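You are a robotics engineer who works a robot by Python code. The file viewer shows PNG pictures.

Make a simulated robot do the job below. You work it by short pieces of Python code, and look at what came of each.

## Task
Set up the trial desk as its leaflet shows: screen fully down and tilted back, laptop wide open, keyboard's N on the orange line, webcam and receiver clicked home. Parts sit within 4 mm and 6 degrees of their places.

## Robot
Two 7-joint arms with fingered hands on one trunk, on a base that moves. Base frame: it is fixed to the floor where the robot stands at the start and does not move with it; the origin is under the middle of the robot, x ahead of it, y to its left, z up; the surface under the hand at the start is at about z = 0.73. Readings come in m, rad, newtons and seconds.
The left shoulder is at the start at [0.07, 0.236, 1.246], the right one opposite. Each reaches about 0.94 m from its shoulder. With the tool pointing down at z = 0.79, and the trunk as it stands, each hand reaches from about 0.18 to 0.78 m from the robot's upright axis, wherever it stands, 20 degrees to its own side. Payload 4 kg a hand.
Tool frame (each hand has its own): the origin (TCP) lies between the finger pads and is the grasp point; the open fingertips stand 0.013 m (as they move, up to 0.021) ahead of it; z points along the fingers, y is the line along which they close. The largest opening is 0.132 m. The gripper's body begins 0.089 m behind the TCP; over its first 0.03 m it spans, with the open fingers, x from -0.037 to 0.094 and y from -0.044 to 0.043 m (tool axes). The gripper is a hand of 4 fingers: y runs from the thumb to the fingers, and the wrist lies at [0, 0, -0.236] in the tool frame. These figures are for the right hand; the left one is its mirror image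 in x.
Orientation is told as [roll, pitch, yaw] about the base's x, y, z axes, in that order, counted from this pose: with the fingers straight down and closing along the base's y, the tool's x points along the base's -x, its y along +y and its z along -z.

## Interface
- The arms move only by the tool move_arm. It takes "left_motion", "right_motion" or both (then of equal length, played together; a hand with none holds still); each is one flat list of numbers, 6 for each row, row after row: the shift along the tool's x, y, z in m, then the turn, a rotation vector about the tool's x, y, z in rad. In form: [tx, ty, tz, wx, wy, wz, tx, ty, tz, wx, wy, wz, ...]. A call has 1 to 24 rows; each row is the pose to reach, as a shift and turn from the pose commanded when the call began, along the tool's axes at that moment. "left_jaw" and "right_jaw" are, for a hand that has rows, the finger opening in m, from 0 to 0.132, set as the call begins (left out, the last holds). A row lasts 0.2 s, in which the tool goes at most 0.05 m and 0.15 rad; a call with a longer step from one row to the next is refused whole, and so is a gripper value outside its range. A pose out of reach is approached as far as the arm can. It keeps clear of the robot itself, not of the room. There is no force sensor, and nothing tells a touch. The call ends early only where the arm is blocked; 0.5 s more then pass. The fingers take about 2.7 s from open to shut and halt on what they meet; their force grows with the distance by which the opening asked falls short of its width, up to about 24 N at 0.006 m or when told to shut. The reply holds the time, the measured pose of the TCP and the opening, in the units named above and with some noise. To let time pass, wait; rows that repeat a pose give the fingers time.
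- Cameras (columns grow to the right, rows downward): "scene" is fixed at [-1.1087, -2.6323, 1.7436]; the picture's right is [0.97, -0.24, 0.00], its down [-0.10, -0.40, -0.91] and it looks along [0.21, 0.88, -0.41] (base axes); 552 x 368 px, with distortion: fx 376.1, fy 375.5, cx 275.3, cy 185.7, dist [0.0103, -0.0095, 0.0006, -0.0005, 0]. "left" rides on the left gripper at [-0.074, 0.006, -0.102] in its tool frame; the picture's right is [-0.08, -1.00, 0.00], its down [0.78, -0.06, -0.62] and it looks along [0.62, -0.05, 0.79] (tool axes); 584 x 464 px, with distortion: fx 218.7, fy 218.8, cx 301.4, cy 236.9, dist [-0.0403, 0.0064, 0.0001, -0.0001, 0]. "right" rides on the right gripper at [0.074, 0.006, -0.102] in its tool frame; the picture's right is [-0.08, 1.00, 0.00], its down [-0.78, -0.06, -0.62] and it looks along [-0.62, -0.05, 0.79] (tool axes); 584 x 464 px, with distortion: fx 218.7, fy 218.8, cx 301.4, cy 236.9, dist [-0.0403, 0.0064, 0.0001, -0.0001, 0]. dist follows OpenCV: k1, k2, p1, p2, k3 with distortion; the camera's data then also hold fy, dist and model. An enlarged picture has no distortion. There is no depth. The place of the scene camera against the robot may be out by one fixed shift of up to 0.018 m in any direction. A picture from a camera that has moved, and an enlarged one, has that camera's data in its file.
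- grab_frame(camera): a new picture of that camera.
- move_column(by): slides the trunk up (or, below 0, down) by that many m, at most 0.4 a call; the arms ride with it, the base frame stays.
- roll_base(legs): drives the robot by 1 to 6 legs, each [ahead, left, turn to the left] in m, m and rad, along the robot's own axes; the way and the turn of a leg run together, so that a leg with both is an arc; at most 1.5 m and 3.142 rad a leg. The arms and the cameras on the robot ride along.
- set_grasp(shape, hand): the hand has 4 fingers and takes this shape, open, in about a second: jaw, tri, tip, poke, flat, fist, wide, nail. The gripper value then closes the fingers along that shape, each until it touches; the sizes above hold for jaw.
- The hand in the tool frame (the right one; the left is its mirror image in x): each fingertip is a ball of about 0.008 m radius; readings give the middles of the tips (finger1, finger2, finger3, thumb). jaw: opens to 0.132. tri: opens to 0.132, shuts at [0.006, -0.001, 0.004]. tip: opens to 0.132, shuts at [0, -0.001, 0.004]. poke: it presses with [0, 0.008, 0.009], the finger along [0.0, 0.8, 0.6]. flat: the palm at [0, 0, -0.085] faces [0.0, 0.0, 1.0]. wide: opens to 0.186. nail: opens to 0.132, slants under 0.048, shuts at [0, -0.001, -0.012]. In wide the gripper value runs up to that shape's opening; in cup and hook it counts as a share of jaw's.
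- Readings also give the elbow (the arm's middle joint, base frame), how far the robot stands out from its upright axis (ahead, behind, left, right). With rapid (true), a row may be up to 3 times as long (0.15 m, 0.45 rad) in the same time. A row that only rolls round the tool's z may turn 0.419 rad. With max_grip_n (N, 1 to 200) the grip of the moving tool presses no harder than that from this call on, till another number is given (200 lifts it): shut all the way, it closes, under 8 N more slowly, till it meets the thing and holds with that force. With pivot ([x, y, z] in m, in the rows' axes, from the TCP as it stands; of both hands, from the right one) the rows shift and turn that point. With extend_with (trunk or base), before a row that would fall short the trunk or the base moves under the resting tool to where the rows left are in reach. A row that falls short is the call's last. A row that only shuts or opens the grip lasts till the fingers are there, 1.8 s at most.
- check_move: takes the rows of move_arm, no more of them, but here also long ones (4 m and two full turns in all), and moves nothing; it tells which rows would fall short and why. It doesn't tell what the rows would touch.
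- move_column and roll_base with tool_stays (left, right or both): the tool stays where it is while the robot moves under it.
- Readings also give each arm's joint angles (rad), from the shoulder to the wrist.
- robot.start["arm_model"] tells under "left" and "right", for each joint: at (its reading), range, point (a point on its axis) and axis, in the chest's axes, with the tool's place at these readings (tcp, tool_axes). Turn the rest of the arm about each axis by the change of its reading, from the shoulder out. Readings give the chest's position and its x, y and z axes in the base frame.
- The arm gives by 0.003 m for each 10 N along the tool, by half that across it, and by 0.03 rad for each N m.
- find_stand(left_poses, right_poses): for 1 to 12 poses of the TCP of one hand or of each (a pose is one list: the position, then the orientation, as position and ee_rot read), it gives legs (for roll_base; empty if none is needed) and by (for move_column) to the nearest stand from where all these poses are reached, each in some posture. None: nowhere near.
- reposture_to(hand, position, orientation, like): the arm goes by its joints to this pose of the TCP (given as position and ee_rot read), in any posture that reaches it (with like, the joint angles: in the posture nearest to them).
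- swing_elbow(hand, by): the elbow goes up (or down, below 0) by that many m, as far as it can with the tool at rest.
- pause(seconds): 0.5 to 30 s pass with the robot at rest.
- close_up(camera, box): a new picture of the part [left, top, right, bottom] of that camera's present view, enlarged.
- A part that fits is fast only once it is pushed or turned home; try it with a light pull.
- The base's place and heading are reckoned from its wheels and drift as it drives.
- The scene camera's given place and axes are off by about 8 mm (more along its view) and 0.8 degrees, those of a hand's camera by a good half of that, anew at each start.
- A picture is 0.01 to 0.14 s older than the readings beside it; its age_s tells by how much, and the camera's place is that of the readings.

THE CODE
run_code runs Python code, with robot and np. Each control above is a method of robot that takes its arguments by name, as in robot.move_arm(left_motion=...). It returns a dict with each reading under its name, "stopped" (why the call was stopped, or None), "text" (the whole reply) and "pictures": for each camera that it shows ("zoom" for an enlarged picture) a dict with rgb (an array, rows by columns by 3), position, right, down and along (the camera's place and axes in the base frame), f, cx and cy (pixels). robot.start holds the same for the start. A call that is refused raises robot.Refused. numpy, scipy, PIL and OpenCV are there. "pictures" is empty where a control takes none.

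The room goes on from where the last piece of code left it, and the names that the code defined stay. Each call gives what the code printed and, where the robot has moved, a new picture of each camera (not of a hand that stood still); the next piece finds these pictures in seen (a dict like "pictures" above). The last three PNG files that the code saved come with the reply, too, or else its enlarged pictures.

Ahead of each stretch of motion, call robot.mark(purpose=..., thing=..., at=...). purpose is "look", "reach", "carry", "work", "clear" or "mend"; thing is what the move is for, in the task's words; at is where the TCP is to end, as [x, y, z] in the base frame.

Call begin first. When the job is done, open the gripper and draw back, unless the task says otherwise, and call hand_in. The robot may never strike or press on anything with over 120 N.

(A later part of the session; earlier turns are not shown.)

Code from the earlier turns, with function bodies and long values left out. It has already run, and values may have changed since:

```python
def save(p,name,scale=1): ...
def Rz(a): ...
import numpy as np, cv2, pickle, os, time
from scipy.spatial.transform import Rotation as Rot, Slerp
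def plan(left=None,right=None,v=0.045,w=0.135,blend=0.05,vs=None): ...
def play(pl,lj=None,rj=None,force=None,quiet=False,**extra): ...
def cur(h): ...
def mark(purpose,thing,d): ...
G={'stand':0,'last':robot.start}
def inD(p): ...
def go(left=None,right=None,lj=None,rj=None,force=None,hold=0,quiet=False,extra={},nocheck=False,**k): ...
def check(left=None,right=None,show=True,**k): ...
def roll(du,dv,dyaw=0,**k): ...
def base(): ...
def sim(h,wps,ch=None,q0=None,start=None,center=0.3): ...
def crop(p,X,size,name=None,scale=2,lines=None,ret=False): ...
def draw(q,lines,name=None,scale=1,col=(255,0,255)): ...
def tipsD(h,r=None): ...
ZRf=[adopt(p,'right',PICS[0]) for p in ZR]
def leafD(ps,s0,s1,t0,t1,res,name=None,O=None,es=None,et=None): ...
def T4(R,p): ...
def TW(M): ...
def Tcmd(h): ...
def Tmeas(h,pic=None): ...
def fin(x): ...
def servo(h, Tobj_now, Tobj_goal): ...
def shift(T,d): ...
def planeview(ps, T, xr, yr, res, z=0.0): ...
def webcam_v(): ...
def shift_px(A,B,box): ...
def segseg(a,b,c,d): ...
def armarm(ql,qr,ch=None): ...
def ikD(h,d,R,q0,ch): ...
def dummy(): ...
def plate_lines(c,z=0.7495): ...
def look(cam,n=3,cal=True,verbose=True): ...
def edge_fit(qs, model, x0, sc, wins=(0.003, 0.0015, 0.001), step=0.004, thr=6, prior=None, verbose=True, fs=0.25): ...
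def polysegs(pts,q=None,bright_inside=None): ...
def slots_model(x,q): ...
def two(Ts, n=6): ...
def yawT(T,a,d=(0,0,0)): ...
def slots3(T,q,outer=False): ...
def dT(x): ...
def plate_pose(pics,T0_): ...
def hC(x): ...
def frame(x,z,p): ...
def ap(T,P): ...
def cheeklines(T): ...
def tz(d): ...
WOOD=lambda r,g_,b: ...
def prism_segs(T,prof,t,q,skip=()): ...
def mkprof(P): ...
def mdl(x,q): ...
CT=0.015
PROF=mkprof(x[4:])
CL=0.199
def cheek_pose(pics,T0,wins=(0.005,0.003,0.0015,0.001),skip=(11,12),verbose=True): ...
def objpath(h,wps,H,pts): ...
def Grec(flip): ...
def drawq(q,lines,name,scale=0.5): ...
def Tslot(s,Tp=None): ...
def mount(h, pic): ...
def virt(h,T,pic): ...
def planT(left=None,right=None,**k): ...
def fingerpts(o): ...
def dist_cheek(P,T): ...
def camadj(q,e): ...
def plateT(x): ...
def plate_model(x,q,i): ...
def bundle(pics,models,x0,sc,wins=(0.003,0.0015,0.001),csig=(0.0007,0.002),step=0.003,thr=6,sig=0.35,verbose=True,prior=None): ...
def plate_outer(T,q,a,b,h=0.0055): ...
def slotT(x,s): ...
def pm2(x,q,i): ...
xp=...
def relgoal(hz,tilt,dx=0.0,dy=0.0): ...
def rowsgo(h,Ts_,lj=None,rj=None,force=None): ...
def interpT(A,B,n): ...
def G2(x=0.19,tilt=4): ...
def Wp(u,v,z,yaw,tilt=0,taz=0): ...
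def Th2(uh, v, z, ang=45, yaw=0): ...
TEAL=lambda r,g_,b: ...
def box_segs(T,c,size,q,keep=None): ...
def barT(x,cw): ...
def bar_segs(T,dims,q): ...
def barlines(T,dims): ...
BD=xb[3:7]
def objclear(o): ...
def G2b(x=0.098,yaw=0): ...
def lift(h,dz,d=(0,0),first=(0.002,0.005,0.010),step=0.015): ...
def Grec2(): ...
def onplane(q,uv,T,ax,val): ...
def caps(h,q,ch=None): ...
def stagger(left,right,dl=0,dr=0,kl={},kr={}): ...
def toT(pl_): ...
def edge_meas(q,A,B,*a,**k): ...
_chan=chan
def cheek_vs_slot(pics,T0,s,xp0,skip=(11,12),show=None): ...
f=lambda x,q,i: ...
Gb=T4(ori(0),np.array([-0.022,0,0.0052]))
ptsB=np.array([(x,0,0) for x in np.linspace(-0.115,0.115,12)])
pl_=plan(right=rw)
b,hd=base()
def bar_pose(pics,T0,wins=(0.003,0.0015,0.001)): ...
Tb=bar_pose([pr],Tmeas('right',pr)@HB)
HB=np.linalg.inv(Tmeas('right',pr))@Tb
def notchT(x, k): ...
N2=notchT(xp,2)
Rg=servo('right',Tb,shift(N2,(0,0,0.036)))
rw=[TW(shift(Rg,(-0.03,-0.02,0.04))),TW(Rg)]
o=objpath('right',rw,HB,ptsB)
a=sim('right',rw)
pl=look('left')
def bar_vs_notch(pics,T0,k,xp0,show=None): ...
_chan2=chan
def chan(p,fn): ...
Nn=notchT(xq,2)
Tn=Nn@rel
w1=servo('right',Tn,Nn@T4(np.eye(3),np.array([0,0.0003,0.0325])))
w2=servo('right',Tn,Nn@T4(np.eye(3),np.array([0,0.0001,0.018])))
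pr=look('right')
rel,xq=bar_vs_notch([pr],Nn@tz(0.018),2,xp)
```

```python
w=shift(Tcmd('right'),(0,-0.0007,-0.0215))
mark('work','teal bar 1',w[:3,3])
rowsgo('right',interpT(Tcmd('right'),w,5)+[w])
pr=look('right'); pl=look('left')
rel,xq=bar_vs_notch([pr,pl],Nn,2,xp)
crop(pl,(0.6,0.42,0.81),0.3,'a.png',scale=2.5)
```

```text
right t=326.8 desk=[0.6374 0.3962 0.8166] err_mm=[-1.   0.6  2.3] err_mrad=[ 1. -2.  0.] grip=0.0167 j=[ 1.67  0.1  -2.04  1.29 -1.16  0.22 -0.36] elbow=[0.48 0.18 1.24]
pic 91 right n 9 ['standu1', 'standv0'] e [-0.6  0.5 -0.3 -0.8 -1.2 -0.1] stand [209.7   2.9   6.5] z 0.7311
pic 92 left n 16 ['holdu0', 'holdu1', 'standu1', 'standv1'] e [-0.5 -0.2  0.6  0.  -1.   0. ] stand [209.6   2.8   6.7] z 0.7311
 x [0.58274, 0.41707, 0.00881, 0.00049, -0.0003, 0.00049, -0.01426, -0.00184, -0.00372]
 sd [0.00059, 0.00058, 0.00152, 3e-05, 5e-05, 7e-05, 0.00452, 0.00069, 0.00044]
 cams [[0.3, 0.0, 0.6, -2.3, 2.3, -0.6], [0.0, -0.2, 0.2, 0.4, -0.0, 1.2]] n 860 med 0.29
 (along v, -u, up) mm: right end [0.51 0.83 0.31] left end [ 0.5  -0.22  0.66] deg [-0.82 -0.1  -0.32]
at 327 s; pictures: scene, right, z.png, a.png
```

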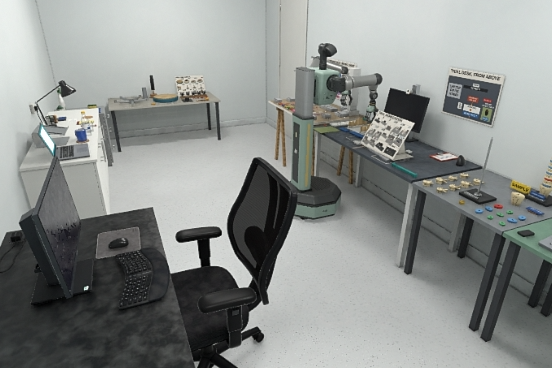

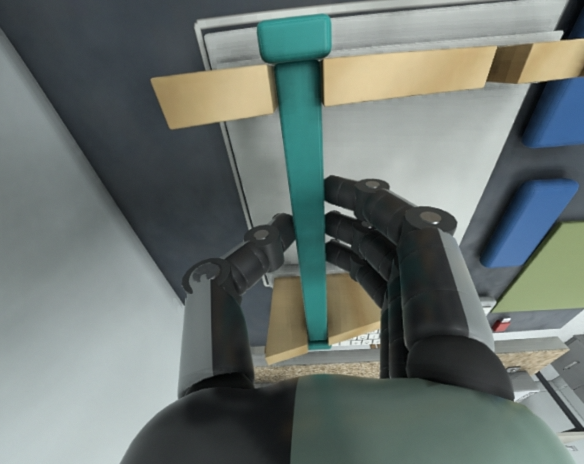

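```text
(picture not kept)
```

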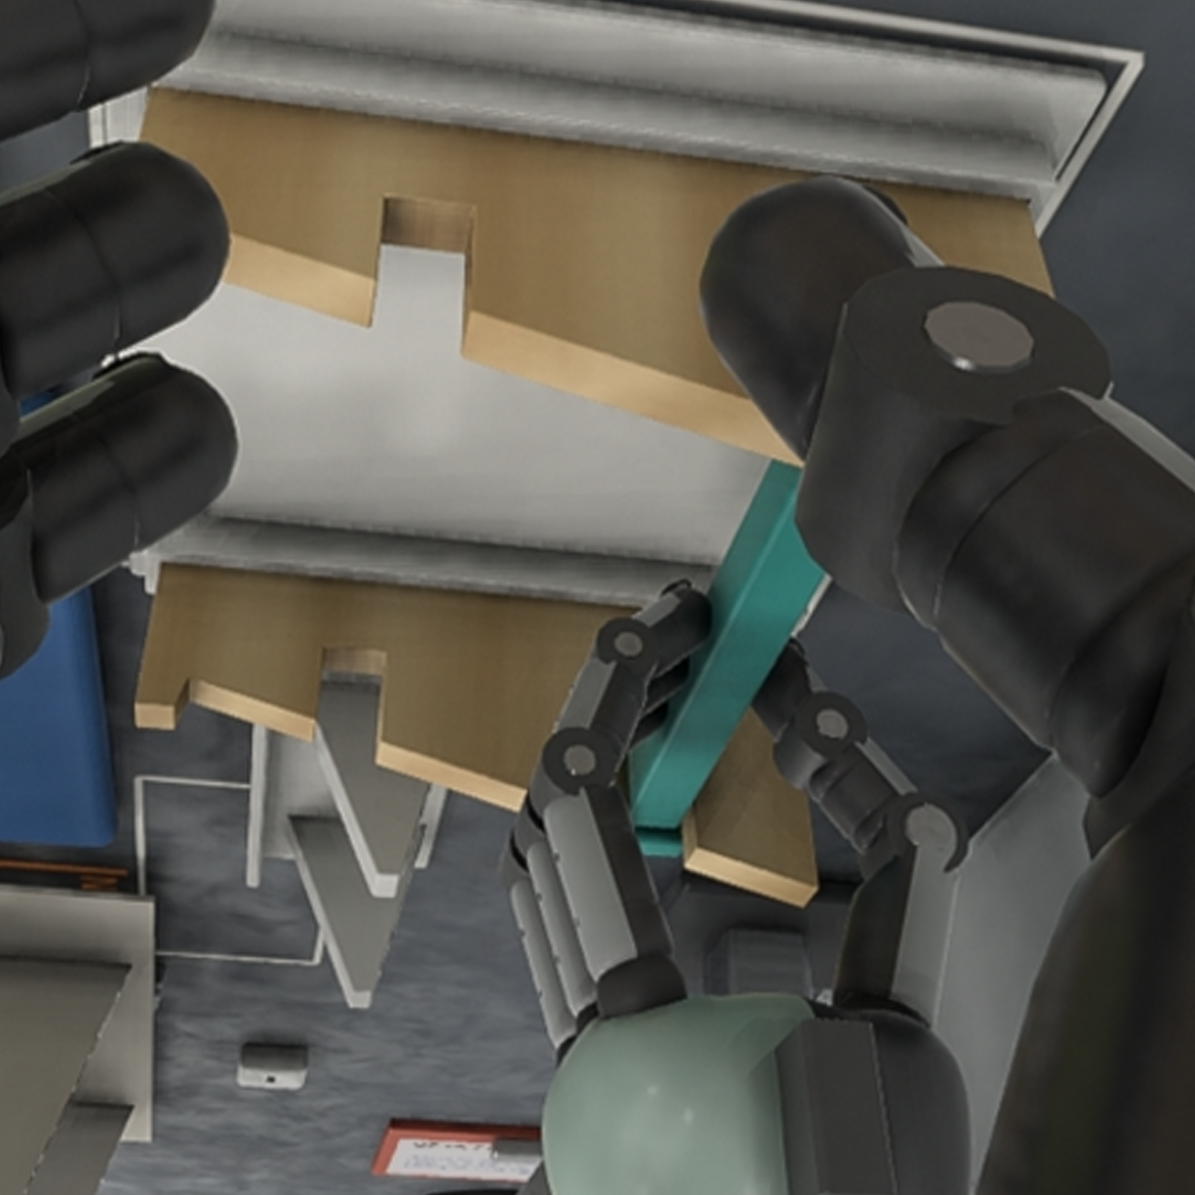

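```python
mark('clear','teal bar 1',(0.555,0.25,0.9))
rowsgo('right',[shift(Tcmd('right'),(0,0,0.002))]*3,rj=0.04,force=200)
rw=[TW(shift(Tcmd('right'),(-0.005,0,0.075))),Wp(0.555,0.27,0.895,90)]
sim('right',rw); go(right=rw)
pl=look('left')
rel,xq=bar_vs_notch([pl],Nn,2,xp)
mark('reach','teal bar 2',(0.243,-0.56,0.75))
b,hd=base(); roll(0.06-b[0],0.0-b[1],-hd)
pr=look('right')
print(base(),cur('right')[0],cur('left')[0])
```

```text
right t=327.9 desk=[0.6374 0.3962 0.8154] err_mm=[-0.9  1.1 -0.9] err_mrad=[-2. -0.  0.] grip=0.0301 j=[ 1.67  0.1  -2.04  1.29 -1.16  0.22 -0.36] elbow=[0.48 0.18 1.23]
  worst 0.0000 minmargin 0.25 [ 1.9   0.55 -2.03  1.9  -1.21  0.17 -0.25] elbow [0.43 0.03 1.3 ] j5 [0.54 0.27 1.21]
  clearance {'screen': (0.05, 'cam')}
right t=329.9 desk=[0.5556 0.2702 0.8959] err_mm=[0.5 0.3 0.9] err_mrad=[-4.  1.  5.] grip=0.0414 j=[ 1.86  0.57 -1.97  1.91 -1.26  0.14 -0.26] elbow=[0.43 0.02 1.29]
pic 93 left n 13 ['holdu0', 'holdu1', 'standv1'] e [ 0.3 -0.7  0.9  0.4  0.2 -0.1] stand [209.5   2.6   6.7] z 0.7311
 x [0.58308, 0.41702, 0.0084, -0.00366, -0.0022, -0.00238, 2e-05, 0.00935, -0.00754]
 sd [0.00078, 0.00071, 0.00191, 0.00239, 0.00064, 0.0012, 0.01315, 0.01213, 0.00669]
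 cams [[-0.1, -0.1, 0.4, 0.7, -0.2, 1.0]] n 467 med 0.17
 (along v, -u, up) mm: right end [-3.63 -0.69 -1.49] left end [-3.65 -2.47 -3.27] deg [ 0.    0.54 -0.54]
left t=332.6 desk=[0.5387 0.2353 0.9277] err_mm=[0. 0. 0.] err_mrad=[0. 0. 0.] grip=0.0392 j=[ 2.04  0.94 -2.12  2.05 -1.11  0.25 -0.38] elbow=[0.33 0.5  1.3 ]
right t=332.6 desk=[ 0.5596 -0.148   0.8959] err_mm=[0. 0. 0.] err_mrad=[0. 0. 0.] grip=0.0414 j=[ 1.86  0.56 -1.97  1.91 -1.26  0.14 -0.26] elbow=[ 0.44 -0.4   1.29]
base [ 0.0657 -0.007   0.    ] 0.7732077732048459
pic 94 right n 18 ['holdu1', 'holdv0', 'holdv1', 'numv1', 'standv0'] e [ 1.1 -0.2 -0.  -0.  -0.   0.2] stand [213.9   2.9   7.3] z 0.7311
(array([ 0.0653, -0.0078]), np.float64(0.5199869282504941)) [ 0.5585 -0.151   0.8959] [0.5393 0.2324 0.9277]
at 333 s; pictures: scene, right, left, z.png
```

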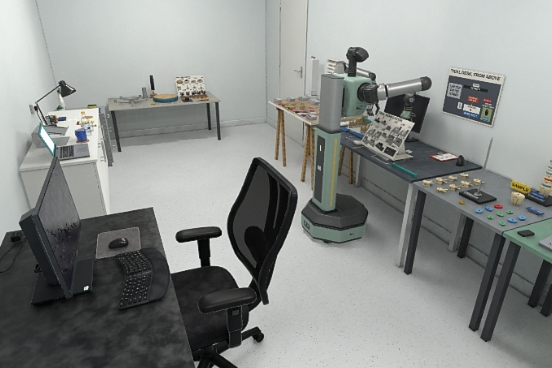

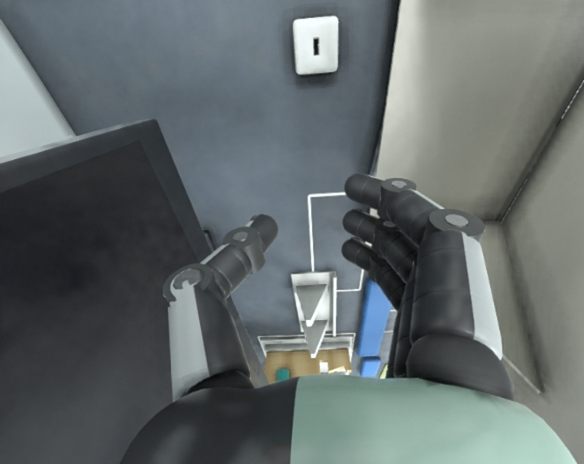

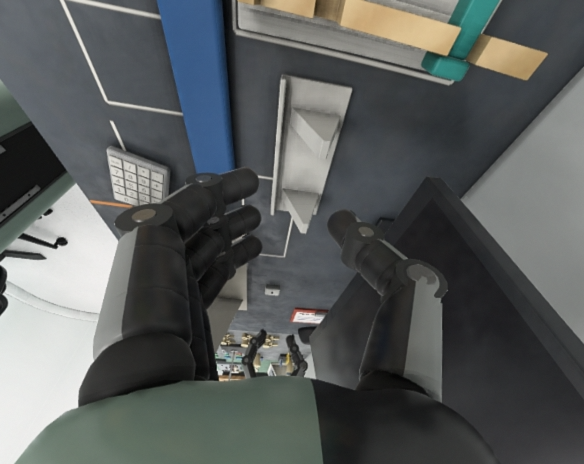

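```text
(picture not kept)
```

```python
rw=[Wp(0.555,-0.45,0.885,90),Wp(0.42,-0.555,0.85,90),Wp(0.255,-0.562,0.815,90),Wp(0.243,-0.562,0.79,90)]
sim('right',rw)
go(right=rw,blend=0.08)
pr=look('right')
save(pr,'a.png',0.8)
```

```text
worst 0.0000 minmargin 0.02 [ 0.38  2.06 -1.39  2.14 -0.54 -0.02 -1.44] elbow [ 0.1  -0.56  1.35] j5 [ 0.24 -0.56  1.1 ]
  clearance {'screen': (0.064, 'hand'), 'leaflet': (0.079, 'hand')}
right t=337.1 desk=[ 0.2437 -0.5628  0.7881] err_mm=[ 0.9 -0.6 -1.9] err_mrad=[ 1.  7. -4.] grip=0.0414 j=[ 1.37  2.09 -1.89  2.1  -1.09 -0.15 -1.6 ] elbow=[-0.   -0.56  1.24]
pic 95 right n 16 ['padu0', 'padv0', 'padv1'] e [ 0.2  0.4  0.2 -0.1  0.4  0.4] stand [215.1   3.3   6.4] z 0.7310
at 337 s; pictures: scene, right, left, z.png, a.png
```

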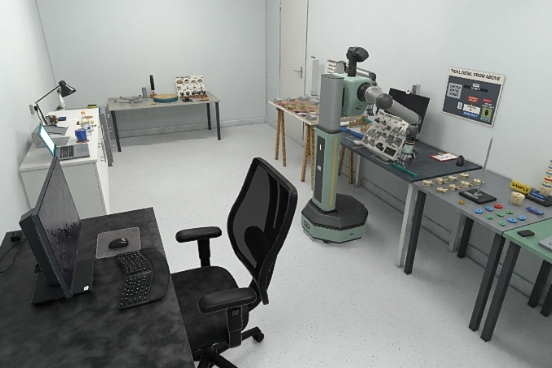

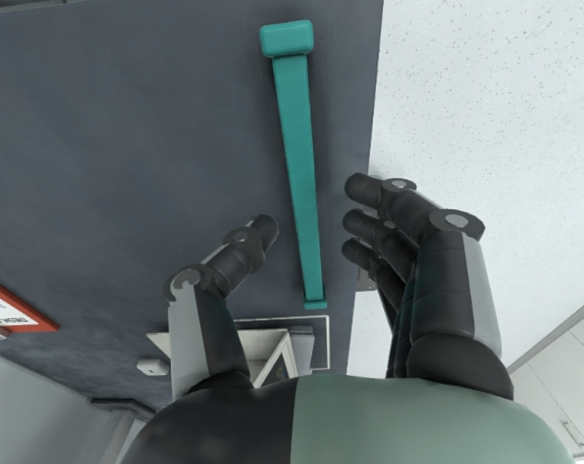

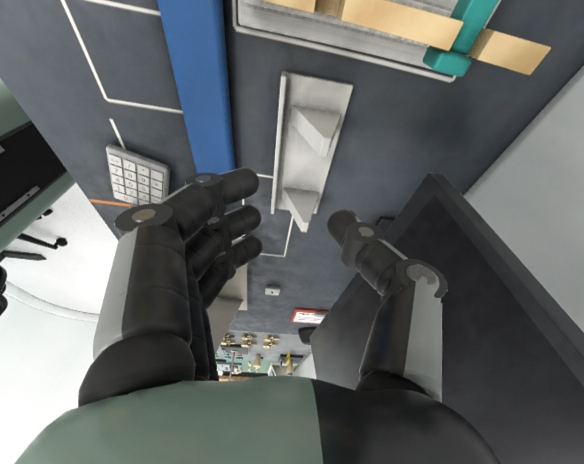

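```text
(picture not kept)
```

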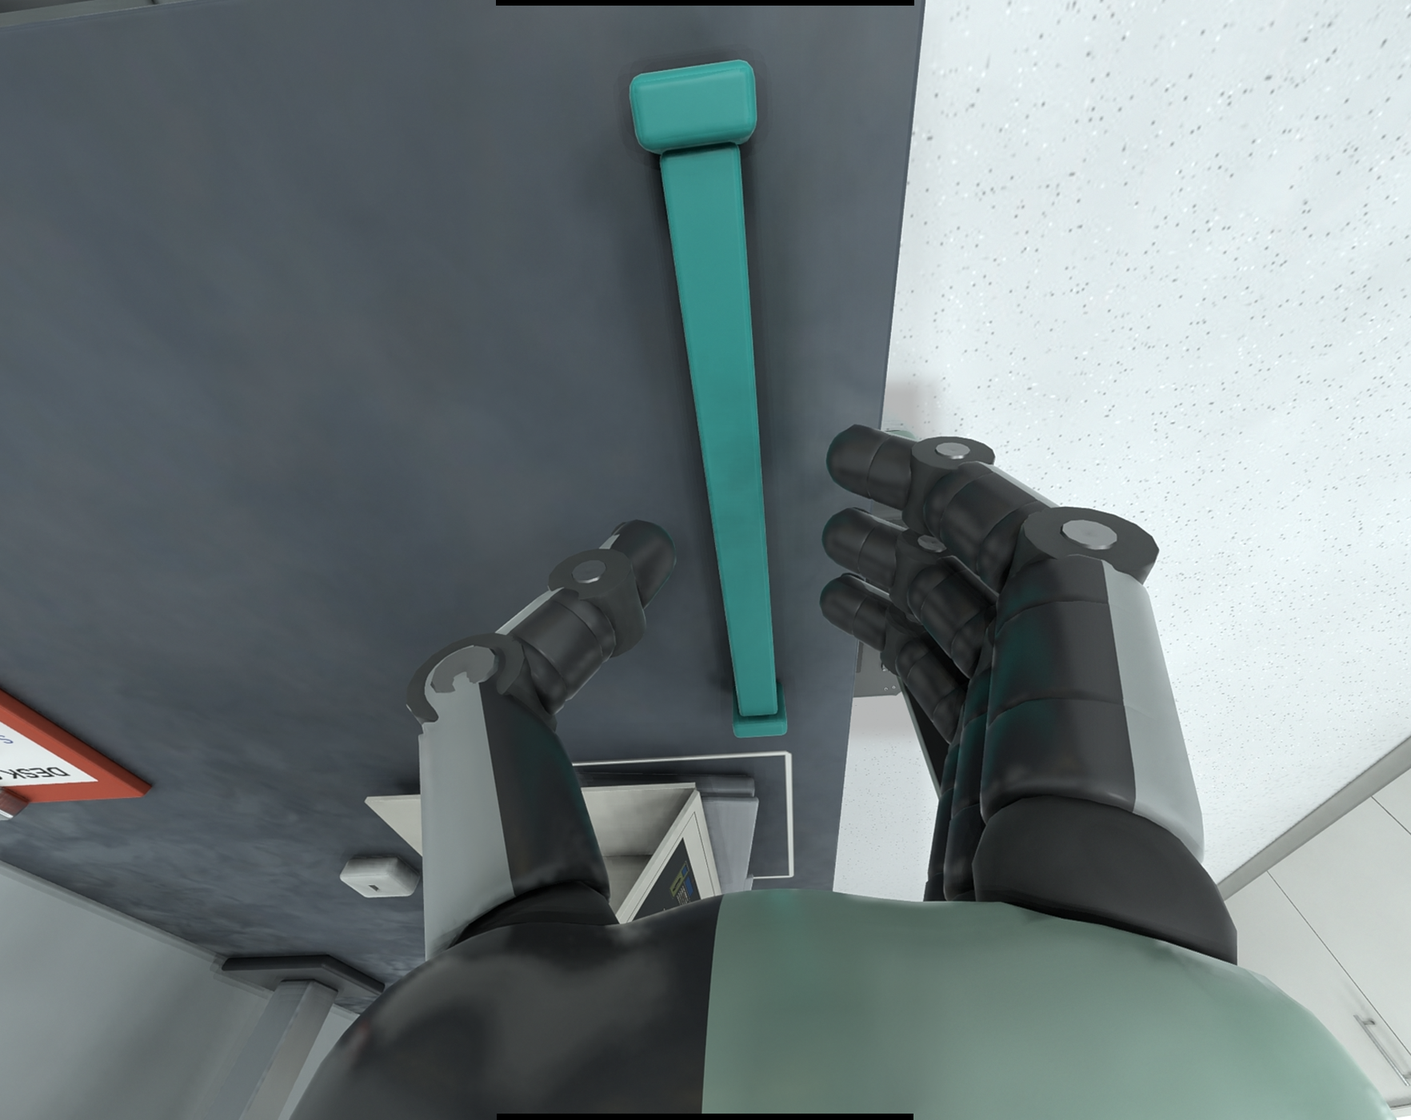

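```python
f=lambda x,q,i: bar_segs(barT(x,BD[2]),BD,q)
xb,E=bundle([pr],[(f,TEAL)],[0.248,-0.54,np.pi/2+0.02],[0.001,0.001,0.005],wins=(0.006,0.003,0.002,0.001),csig=(0.0001,0.0003),step=0.002)
Tb2=barT(xb,BD[2]); draw(pr,barlines(Tb2,BD),'a.png',0.6)
gb=Tb2@Gb; print(gb[:3,3])
assert np.linalg.norm(gb[:2,3]-[0.246,-0.562])<0.01
Tg=servo('right',Tmeas('right',pr),gb)
go(right=[TW(Tg)],rj=0.034,v=0.02)
rowsgo('right',[Tcmd('right')]*3,rj=0.0,force=16)
print(np.round(ap(np.linalg.inv(Tb2),tipsD('right')),4))
```

```text
x [0.24626, -0.543, 1.58201]
 sd [0.00012, 0.00012, 0.0004]
 cams [[-0.0, 0.0, -0.1, -0.0, 0.0, -0.0]] n 215 med 0.52
[ 0.2465 -0.565   0.7479]
right t=338.1 desk=[ 0.2464 -0.5645  0.748 ] err_mm=[ 0.5  0.2 -1.5] err_mrad=[ 4.  0. -1.] grip=0.0340 j=[ 1.35  2.02 -2.01  2.04 -0.94 -0.18 -1.64] elbow=[ 0.01 -0.56  1.23]
right t=340.0 desk=[ 0.2464 -0.5645  0.7484] err_mm=[ 0.5  0.3 -1.1] err_mrad=[ 5. -2. -1.] grip=0.0134 j=[ 1.35  2.02 -2.01  2.04 -0.94 -0.18 -1.64] elbow=[ 0.01 -0.56  1.23]
[[-0.0444  0.0147  0.0001]
 [-0.0216  0.0148  0.0009]
 [ 0.0016  0.0153  0.0009]
 [-0.0213 -0.0153  0.0024]]
at 340 s; pictures: scene, right, a.png
```

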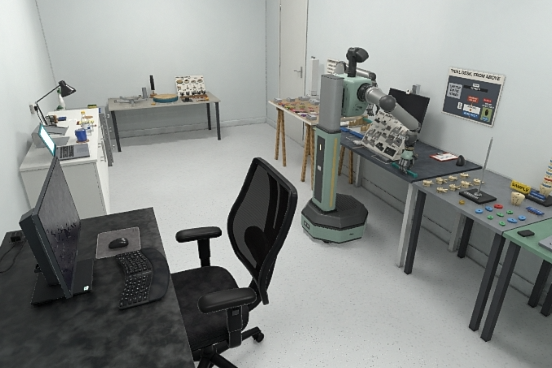

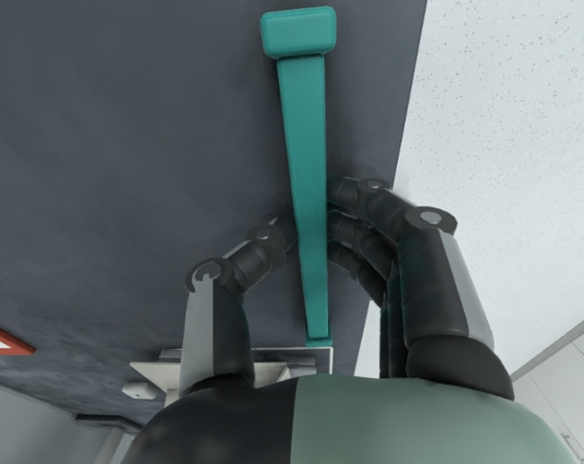

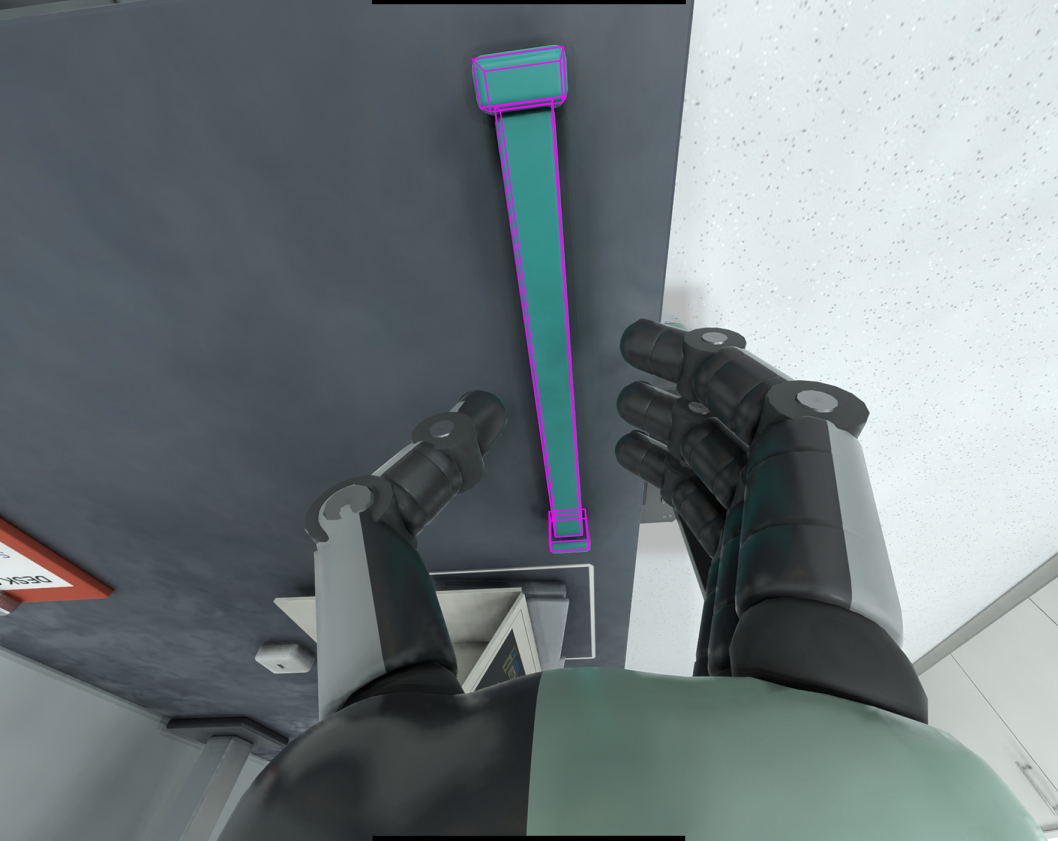

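```python
HB=np.linalg.inv(Tmeas('right',pr))@Tb2
mark('carry','teal bar 2',(0.545,0.395,0.83))
T0_=Tcmd('right')
rw=[TW(shift(T0_,(0.005,0,0.05))),Wp(0.45,-0.575,0.84,90),Wp(0.56,-0.52,0.87,90),Wp(0.56,-0.15,0.895,90)]
o=objpath('right',rw,HB,ptsB); print(objclear(o)); sim('right',rw)
pl_=plan(right=rw); pl_['right']=[TW(T) for T in lift('right',0.004,first=(0.001,0.004))]+list(pl_['right'])[1:]
assert objclear(o)['leaflet']>0.04
check(right=rw); play(pl_)
assert G['last']['right_grip_width']>0.012
b,hd=base(); roll(0.04-b[0],0.385-b[1],-hd)
pr=look('right'); pl=look('left')
print(base(),cur('right')[0],cur('left')[0])
```

```text
{'screen': 0.083, 'column': 0.188, 'leaflet': 0.054}
  worst 0.0000 minmargin 0.00 [ 1.88  0.54 -2.01  1.89 -1.23  0.17 -0.24] elbow [ 0.44 -0.39  1.3 ] j5 [ 0.55 -0.15  1.21]
  clearance {'screen': (0.063, 'hand'), 'leaflet': (0.083, 'hand'), 'desk': (0.1, 'hand')}
check(19 rows): ['every row is in reach']
right t=345.0 desk=[ 0.5594 -0.149   0.8915] err_mm=[-0.8  0.9 -3.5] err_mrad=[3. 3. 1.] grip=0.0123 j=[ 1.84  0.56 -1.97  1.9  -1.25  0.14 -0.25] elbow=[ 0.44 -0.4   1.29]
left t=348.0 desk=[0.5134 0.6308 0.928 ] err_mm=[0. 0. 0.] err_mrad=[0. 0. 0.] grip=0.0392 j=[ 2.04  0.94 -2.12  2.05 -1.11  0.24 -0.38] elbow=[0.31 0.9  1.3 ]
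right t=348.0 desk=[0.5344 0.2482 0.8922] err_mm=[0. 0. 0.] err_mrad=[0. 0. 0.] grip=0.0123 j=[ 1.84  0.56 -1.97  1.9  -1.26  0.14 -0.25] elbow=[0.41 0.   1.29]
base [0.0409 0.3966 0.    ] 0.5127635572049287
pic 96 right n 20 ['kb', 'numu0', 'numv0', 'numv1', 'standv0'] e [ 0.  -0.3 -0.  -0.  -0.  -1.1] stand [220.1   5.1   7.3] z 0.7311
pic 97 left n 17 ['holdu0', 'standu0', 'standv1'] e [ 0.5 -0.6  0.5  0.5  0.3 -0.2] stand [220.6   4.5   6.6] z 0.7311
(array([0.0419, 0.3963]), np.float64(0.19646127230413996)) [0.5346 0.2453 0.8922] [0.5156 0.628  0.928 ]
at 348 s; pictures: scene, right, left, z.png
```

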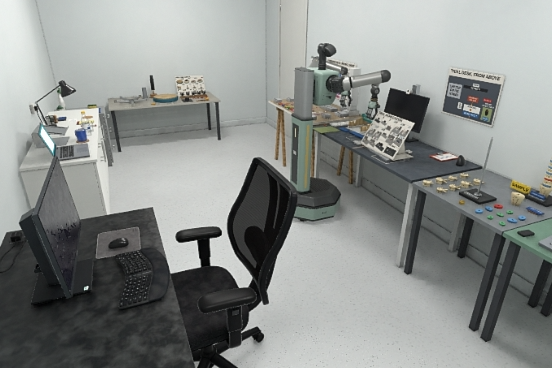

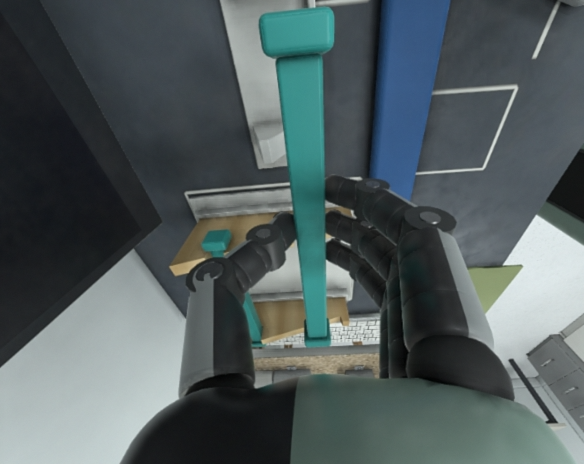

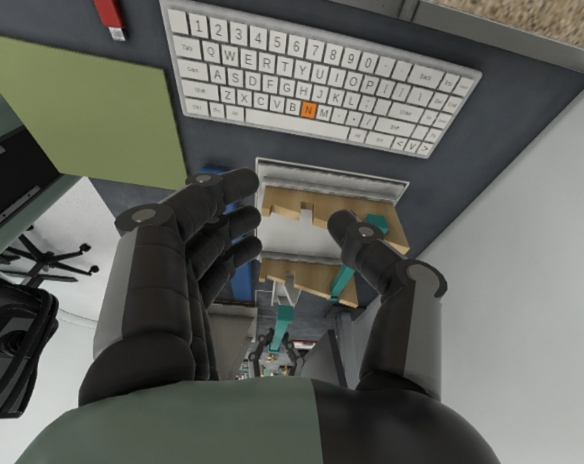

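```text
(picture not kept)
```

```python
Tb=bar_pose([pr],Tmeas('right',pr)@HB); HB=np.linalg.inv(Tmeas('right',pr))@Tb; print(np.round(HB,4))
N1=notchT(xp,1); print(N1[:3,3])
Rg=servo('right',Tb,shift(N1,(0,0,0.036)))
rw=[TW(shift(Rg,(-0.003,-0.025,0.04))),TW(Rg)]
a=sim('right',rw); print(armarm(np.array(G['last']['left_joint angles']),a))
go(right=rw,v=0.035)
pr=look('right'); pl=look('left')
rel,xq=bar_vs_notch([pr,pl],Tmeas('right',pr)@HB,1,xp,show=('a.png','b.png'))
```

```text
[[-0.9998 -0.0051 -0.0166 -0.0212]
 [-0.0051  1.      0.0019 -0.0001]
 [ 0.0166  0.002  -0.9999  0.0014]
 [ 0.      0.      0.      1.    ]]
[0.5452 0.4165 0.7879]
  worst 0.0000 minmargin 0.24 [ 1.68  0.14 -1.98  1.56 -1.16  0.12 -0.16] elbow [0.46 0.14 1.24] j5 [0.54 0.39 1.14]
  clearance {'screen': (0.087, 'hand')}
(0.156, 'box', 'hand')
right t=350.3 desk=[0.5454 0.3926 0.8261] err_mm=[ 0.2 -3.   0. ] err_mrad=[-2. -3.  0.] grip=0.0124 j=[ 1.67  0.16 -1.96  1.58 -1.18  0.09 -0.15] elbow=[0.46 0.14 1.24]
pic 98 right n 8 ['standv0'] e [ 0.3  0.   0.3  0.   0.5 -0.1] stand [220.3   4.4   6.3] z 0.7311
pic 99 left n 19 ['holdu0', 'holdu1', 'standu0', 'standv1'] e [ 0.5 -0.5  0.3  0.4  0.2 -0.2] stand [220.4   4.1   6.2] z 0.7311
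 x [0.5831, 0.41725, 0.00822, -0.00047, 0.00073, -0.00102, -0.00334, -0.00053, -0.00309]
 sd [0.00059, 0.00058, 0.00155, 3e-05, 5e-05, 0.00013, 0.0032, 0.00118, 0.00032]
 cams [[-0.1, 0.2, -0.4, -2.3, 1.1, 0.2], [-0.0, -0.6, -0.7, 0.3, -0.6, 1.0]] n 878 med 0.2
 (along v, -u, up) mm: right end [-2.32  0.6  36.17] left end [-2.32  0.08 35.84] deg [-0.36  0.1  -0.15]
at 350 s; pictures: scene, right, z.png, a.png, b.png
```

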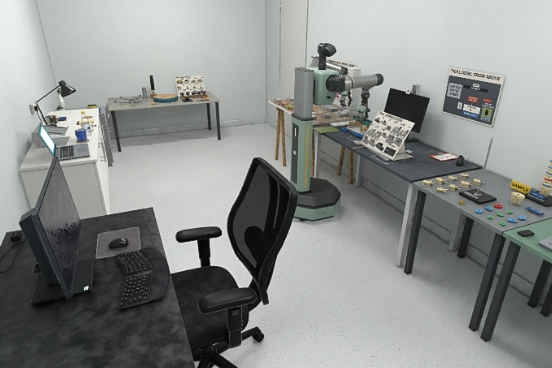

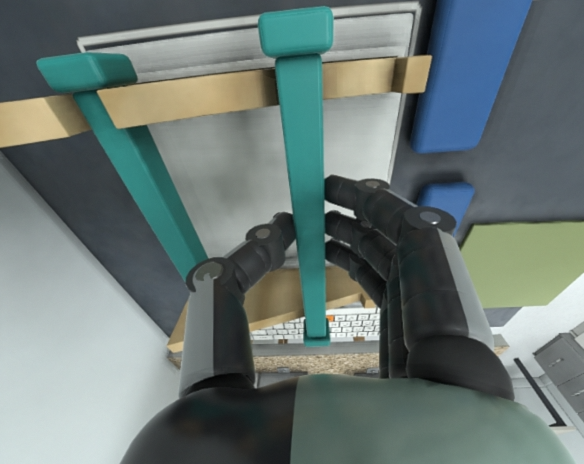

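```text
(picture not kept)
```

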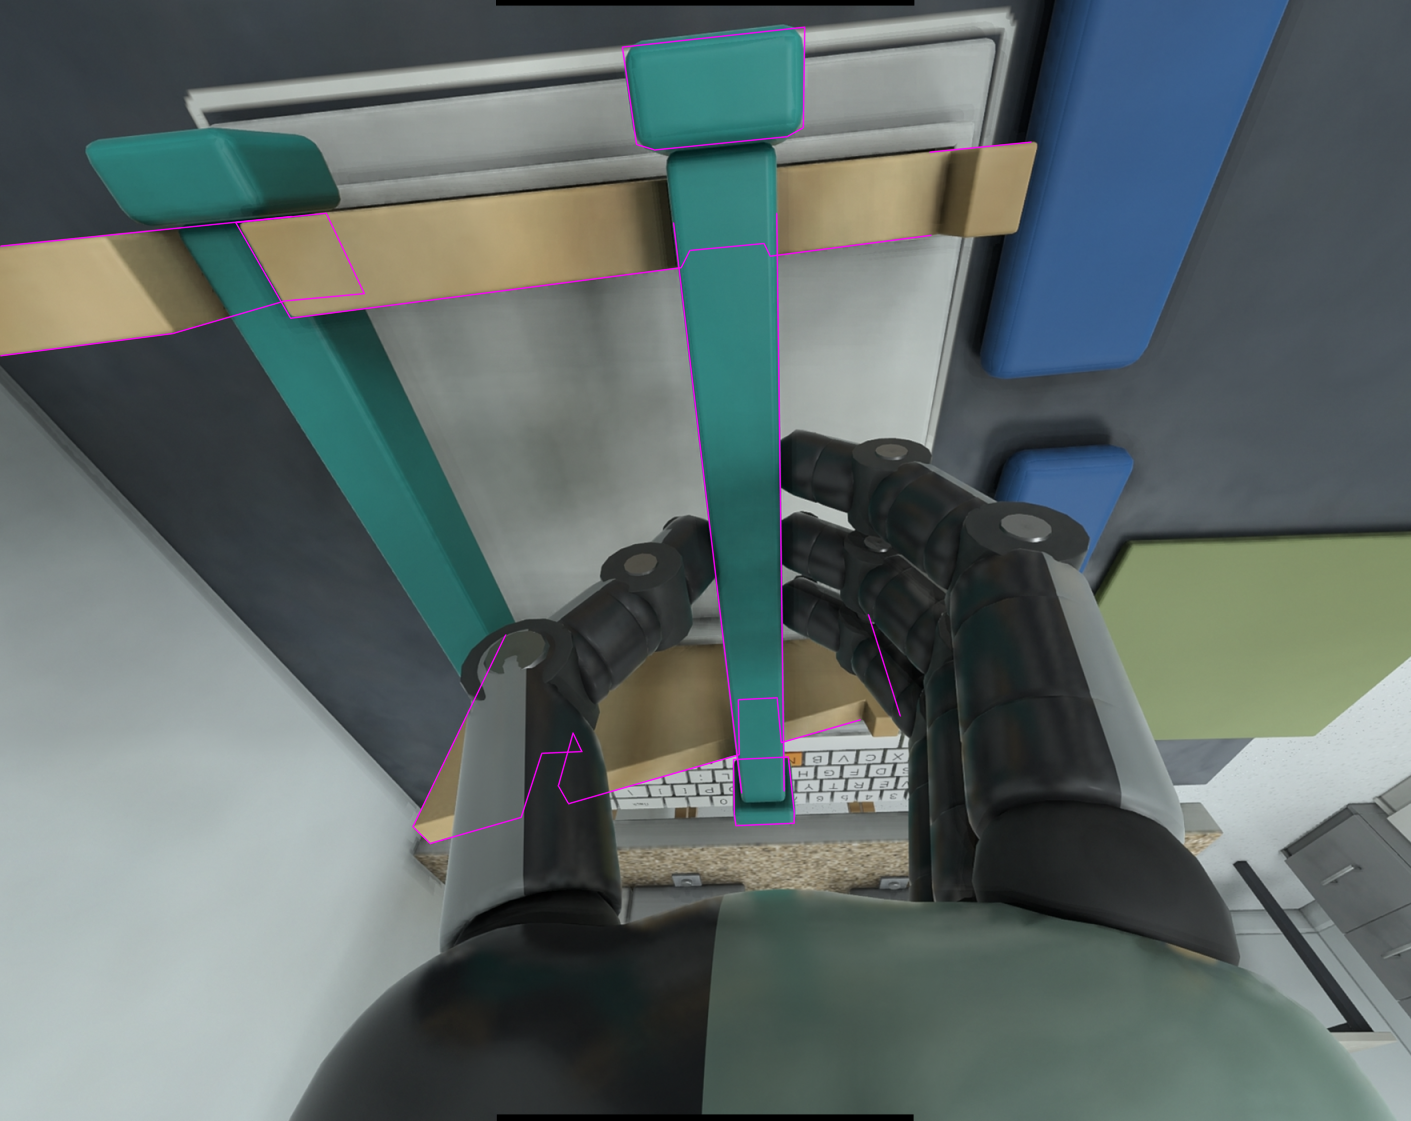

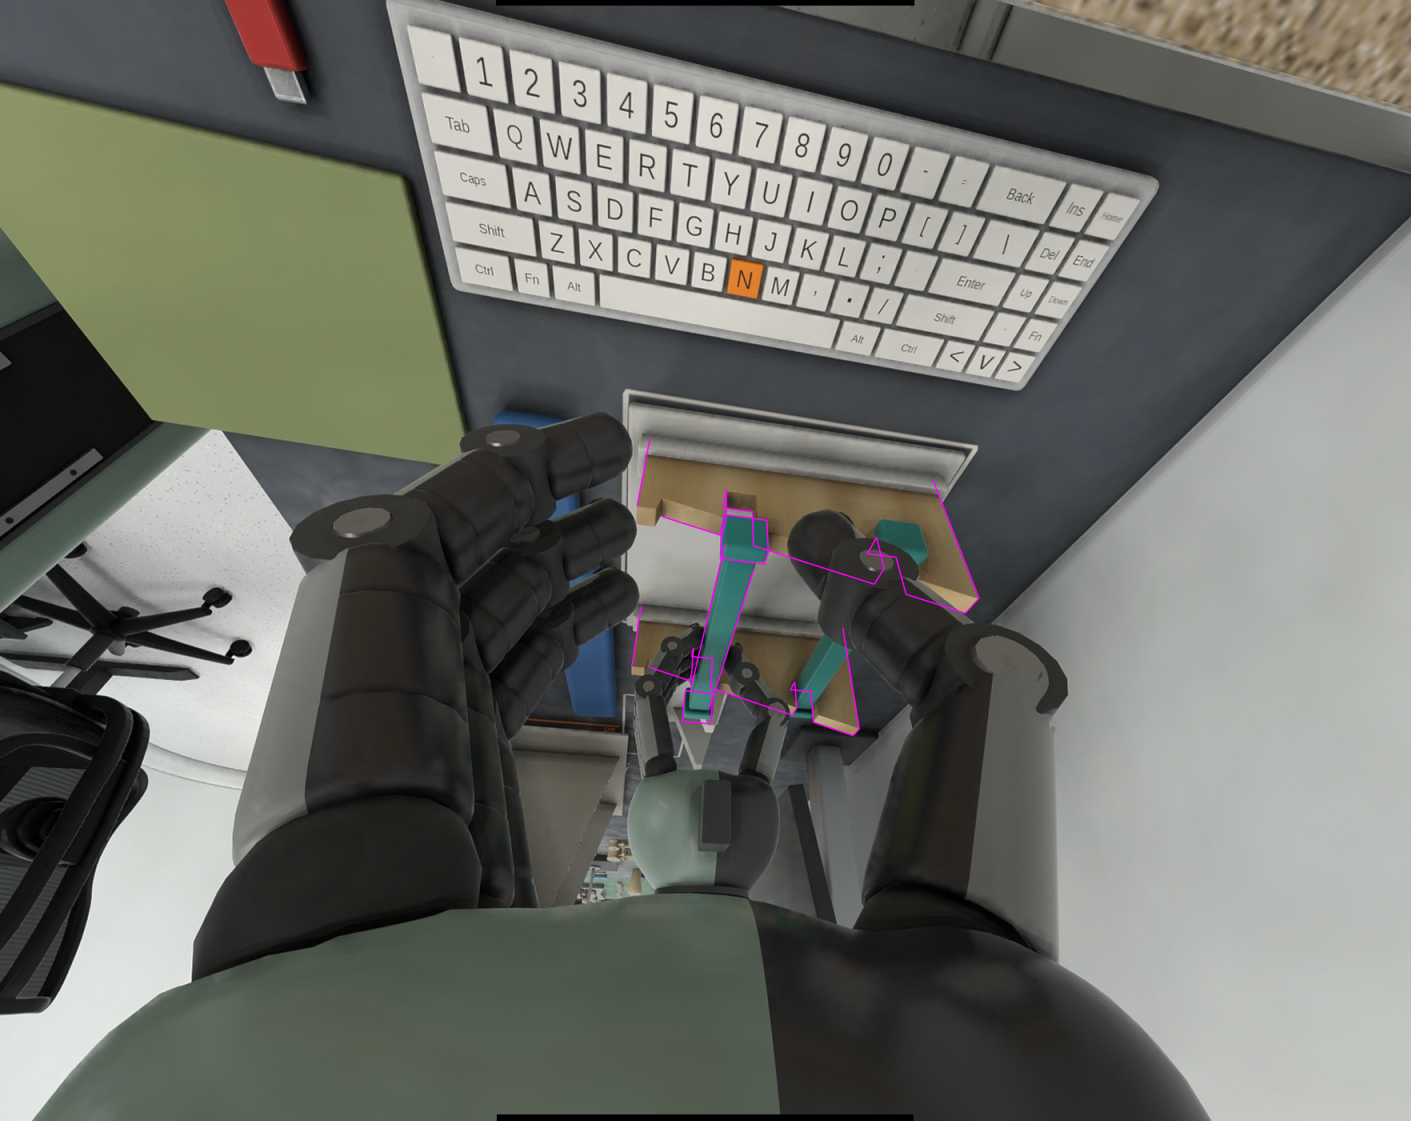

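```python
Nn=notchT(xq,1); Tn=Nn@rel
w1=servo('right',Tn,Nn@T4(np.eye(3),np.array([-0.0006,0.0003,0.0325]))); w2=servo('right',Tn,Nn@T4(np.eye(3),np.array([-0.0006,0.0002,0.019])))
rowsgo('right',[w1,w1]+interpT(w1,w2,4))
pr=look('right'); pl=look('left')
rel,xq=bar_vs_notch([pr,pl],Nn@tz(0.019),1,xp)
```

```text
right t=351.9 desk=[0.5446 0.3975 0.8075] err_mm=[-1.8 -0.6 -1.5] err_mrad=[-2. -2. -4.] grip=0.0124 j=[ 1.64  0.14 -1.97  1.55 -1.16  0.08 -0.17] elbow=[0.46 0.14 1.23]
pic 100 right n 7 ['standv0'] e [-0.3  0.1  0.8  0.  -0.4  0.1] stand [220.1   4.    6.4] z 0.7311
pic 101 left n 17 ['holdu0', 'standu0', 'standv1'] e [ 0.3 -0.5  0.1  0.3  0.2 -0.1] stand [220.2   3.8   6.3] z 0.7311
 x [0.58322, 0.41723, 0.00908, -0.00061, 0.00057, -0.00028, -0.00081, 0.00233, -0.00028]
 sd [0.00059, 0.00058, 0.00156, 3e-05, 5e-05, 0.00013, 0.00351, 0.00118, 0.00037]
 cams [[-0.7, -0.0, 0.4, -0.7, 3.1, 0.8], [0.5, -0.3, -0.9, -1.3, 1.8, 1.5]] n 847 med 0.21
 (along v, -u, up) mm: right end [-0.2   0.63 18.94] left end [-0.21  0.29 18.5 ] deg [-0.05  0.13 -0.1 ]
at 352 s; pictures: scene, right, z.png
```

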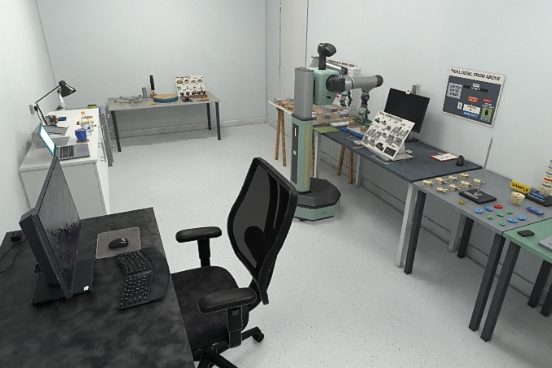

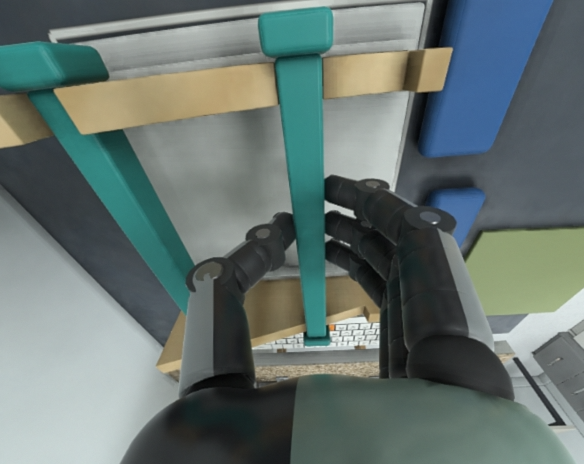

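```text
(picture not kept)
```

```python
w=shift(Tcmd('right'),(0.0003,0,-0.022))
mark('work','teal bar 2',w[:3,3])
rowsgo('right',interpT(Tcmd('right'),w,5)+[w])
pr=look('right'); pl=look('left')
rel,xq=bar_vs_notch([pr,pl],Nn,1,xp)
rel,xq=bar_vs_notch([pr,pl],notchT(xq,2),2,xp)
save(robot.start['pictures']['scene'],'a.png',2)
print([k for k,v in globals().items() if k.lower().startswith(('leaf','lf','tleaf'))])
```

```text
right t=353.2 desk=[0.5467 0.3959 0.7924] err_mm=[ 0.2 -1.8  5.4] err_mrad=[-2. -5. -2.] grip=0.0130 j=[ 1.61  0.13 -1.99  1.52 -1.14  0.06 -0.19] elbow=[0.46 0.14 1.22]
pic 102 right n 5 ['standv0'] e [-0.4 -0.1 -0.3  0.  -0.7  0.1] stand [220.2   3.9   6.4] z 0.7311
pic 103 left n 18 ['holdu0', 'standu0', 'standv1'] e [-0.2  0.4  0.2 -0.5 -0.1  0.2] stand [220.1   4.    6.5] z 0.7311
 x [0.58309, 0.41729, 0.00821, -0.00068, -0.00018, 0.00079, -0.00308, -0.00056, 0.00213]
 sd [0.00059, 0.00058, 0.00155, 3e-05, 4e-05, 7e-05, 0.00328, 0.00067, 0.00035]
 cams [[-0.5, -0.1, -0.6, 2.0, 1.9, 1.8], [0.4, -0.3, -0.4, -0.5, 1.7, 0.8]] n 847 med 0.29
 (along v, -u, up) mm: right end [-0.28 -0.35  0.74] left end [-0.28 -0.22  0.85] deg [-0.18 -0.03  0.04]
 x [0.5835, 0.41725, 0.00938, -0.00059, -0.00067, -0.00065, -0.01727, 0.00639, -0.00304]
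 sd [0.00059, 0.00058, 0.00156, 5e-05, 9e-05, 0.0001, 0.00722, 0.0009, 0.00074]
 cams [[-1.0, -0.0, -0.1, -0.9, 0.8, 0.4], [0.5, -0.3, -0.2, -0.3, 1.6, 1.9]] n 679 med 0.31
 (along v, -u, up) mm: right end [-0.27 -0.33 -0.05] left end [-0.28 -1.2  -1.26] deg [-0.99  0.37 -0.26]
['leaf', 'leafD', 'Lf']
at 353 s; pictures: scene, right, z.png, a.png
```

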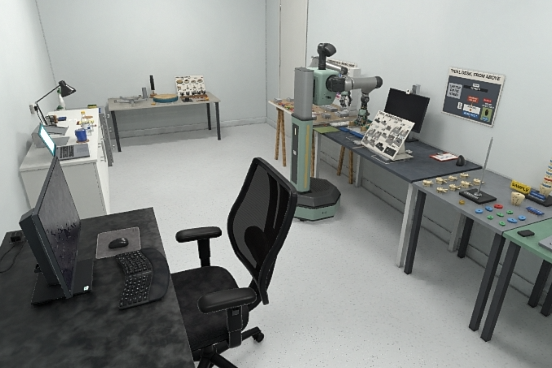

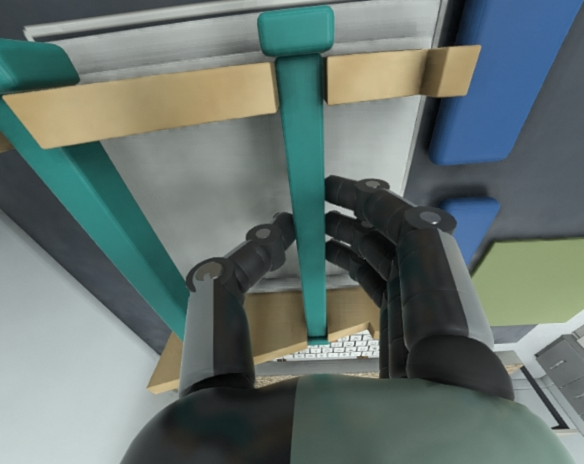

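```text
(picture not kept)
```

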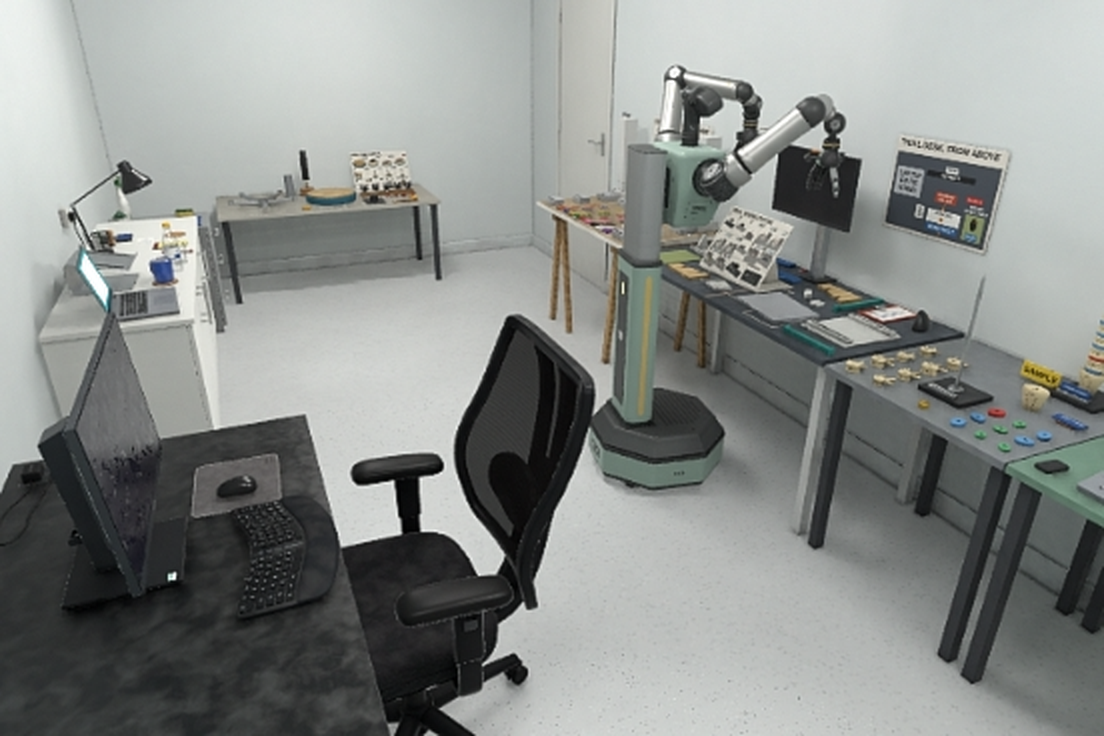

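```python
leafD(ZRf,0.29,0.412,0.225,0.285,0.00008,'a.png')
leafD(ZRf,0.17,0.29,0.205,0.292,0.0001,'b.png')
print(len(ZRf),[ (p['rgb'].shape,round(p['f'])) for p in ZRf], [np.round(inD(p)['position'],3) for p in ZRf][:1])
```

```text
9 [((462, 584, 3), 1163), ((462, 584, 3), 1187), ((462, 584, 3), 1218), ((462, 584, 3), 1160), ((462, 584, 3), 1176), ((462, 584, 3), 1190), ((462, 584, 3), 1176), ((462, 584, 3), 1171), ((462, 584, 3), 1169)] [array([ 0.437, -0.206,  1.283])]
at 353 s; pictures: a.png, b.png
```

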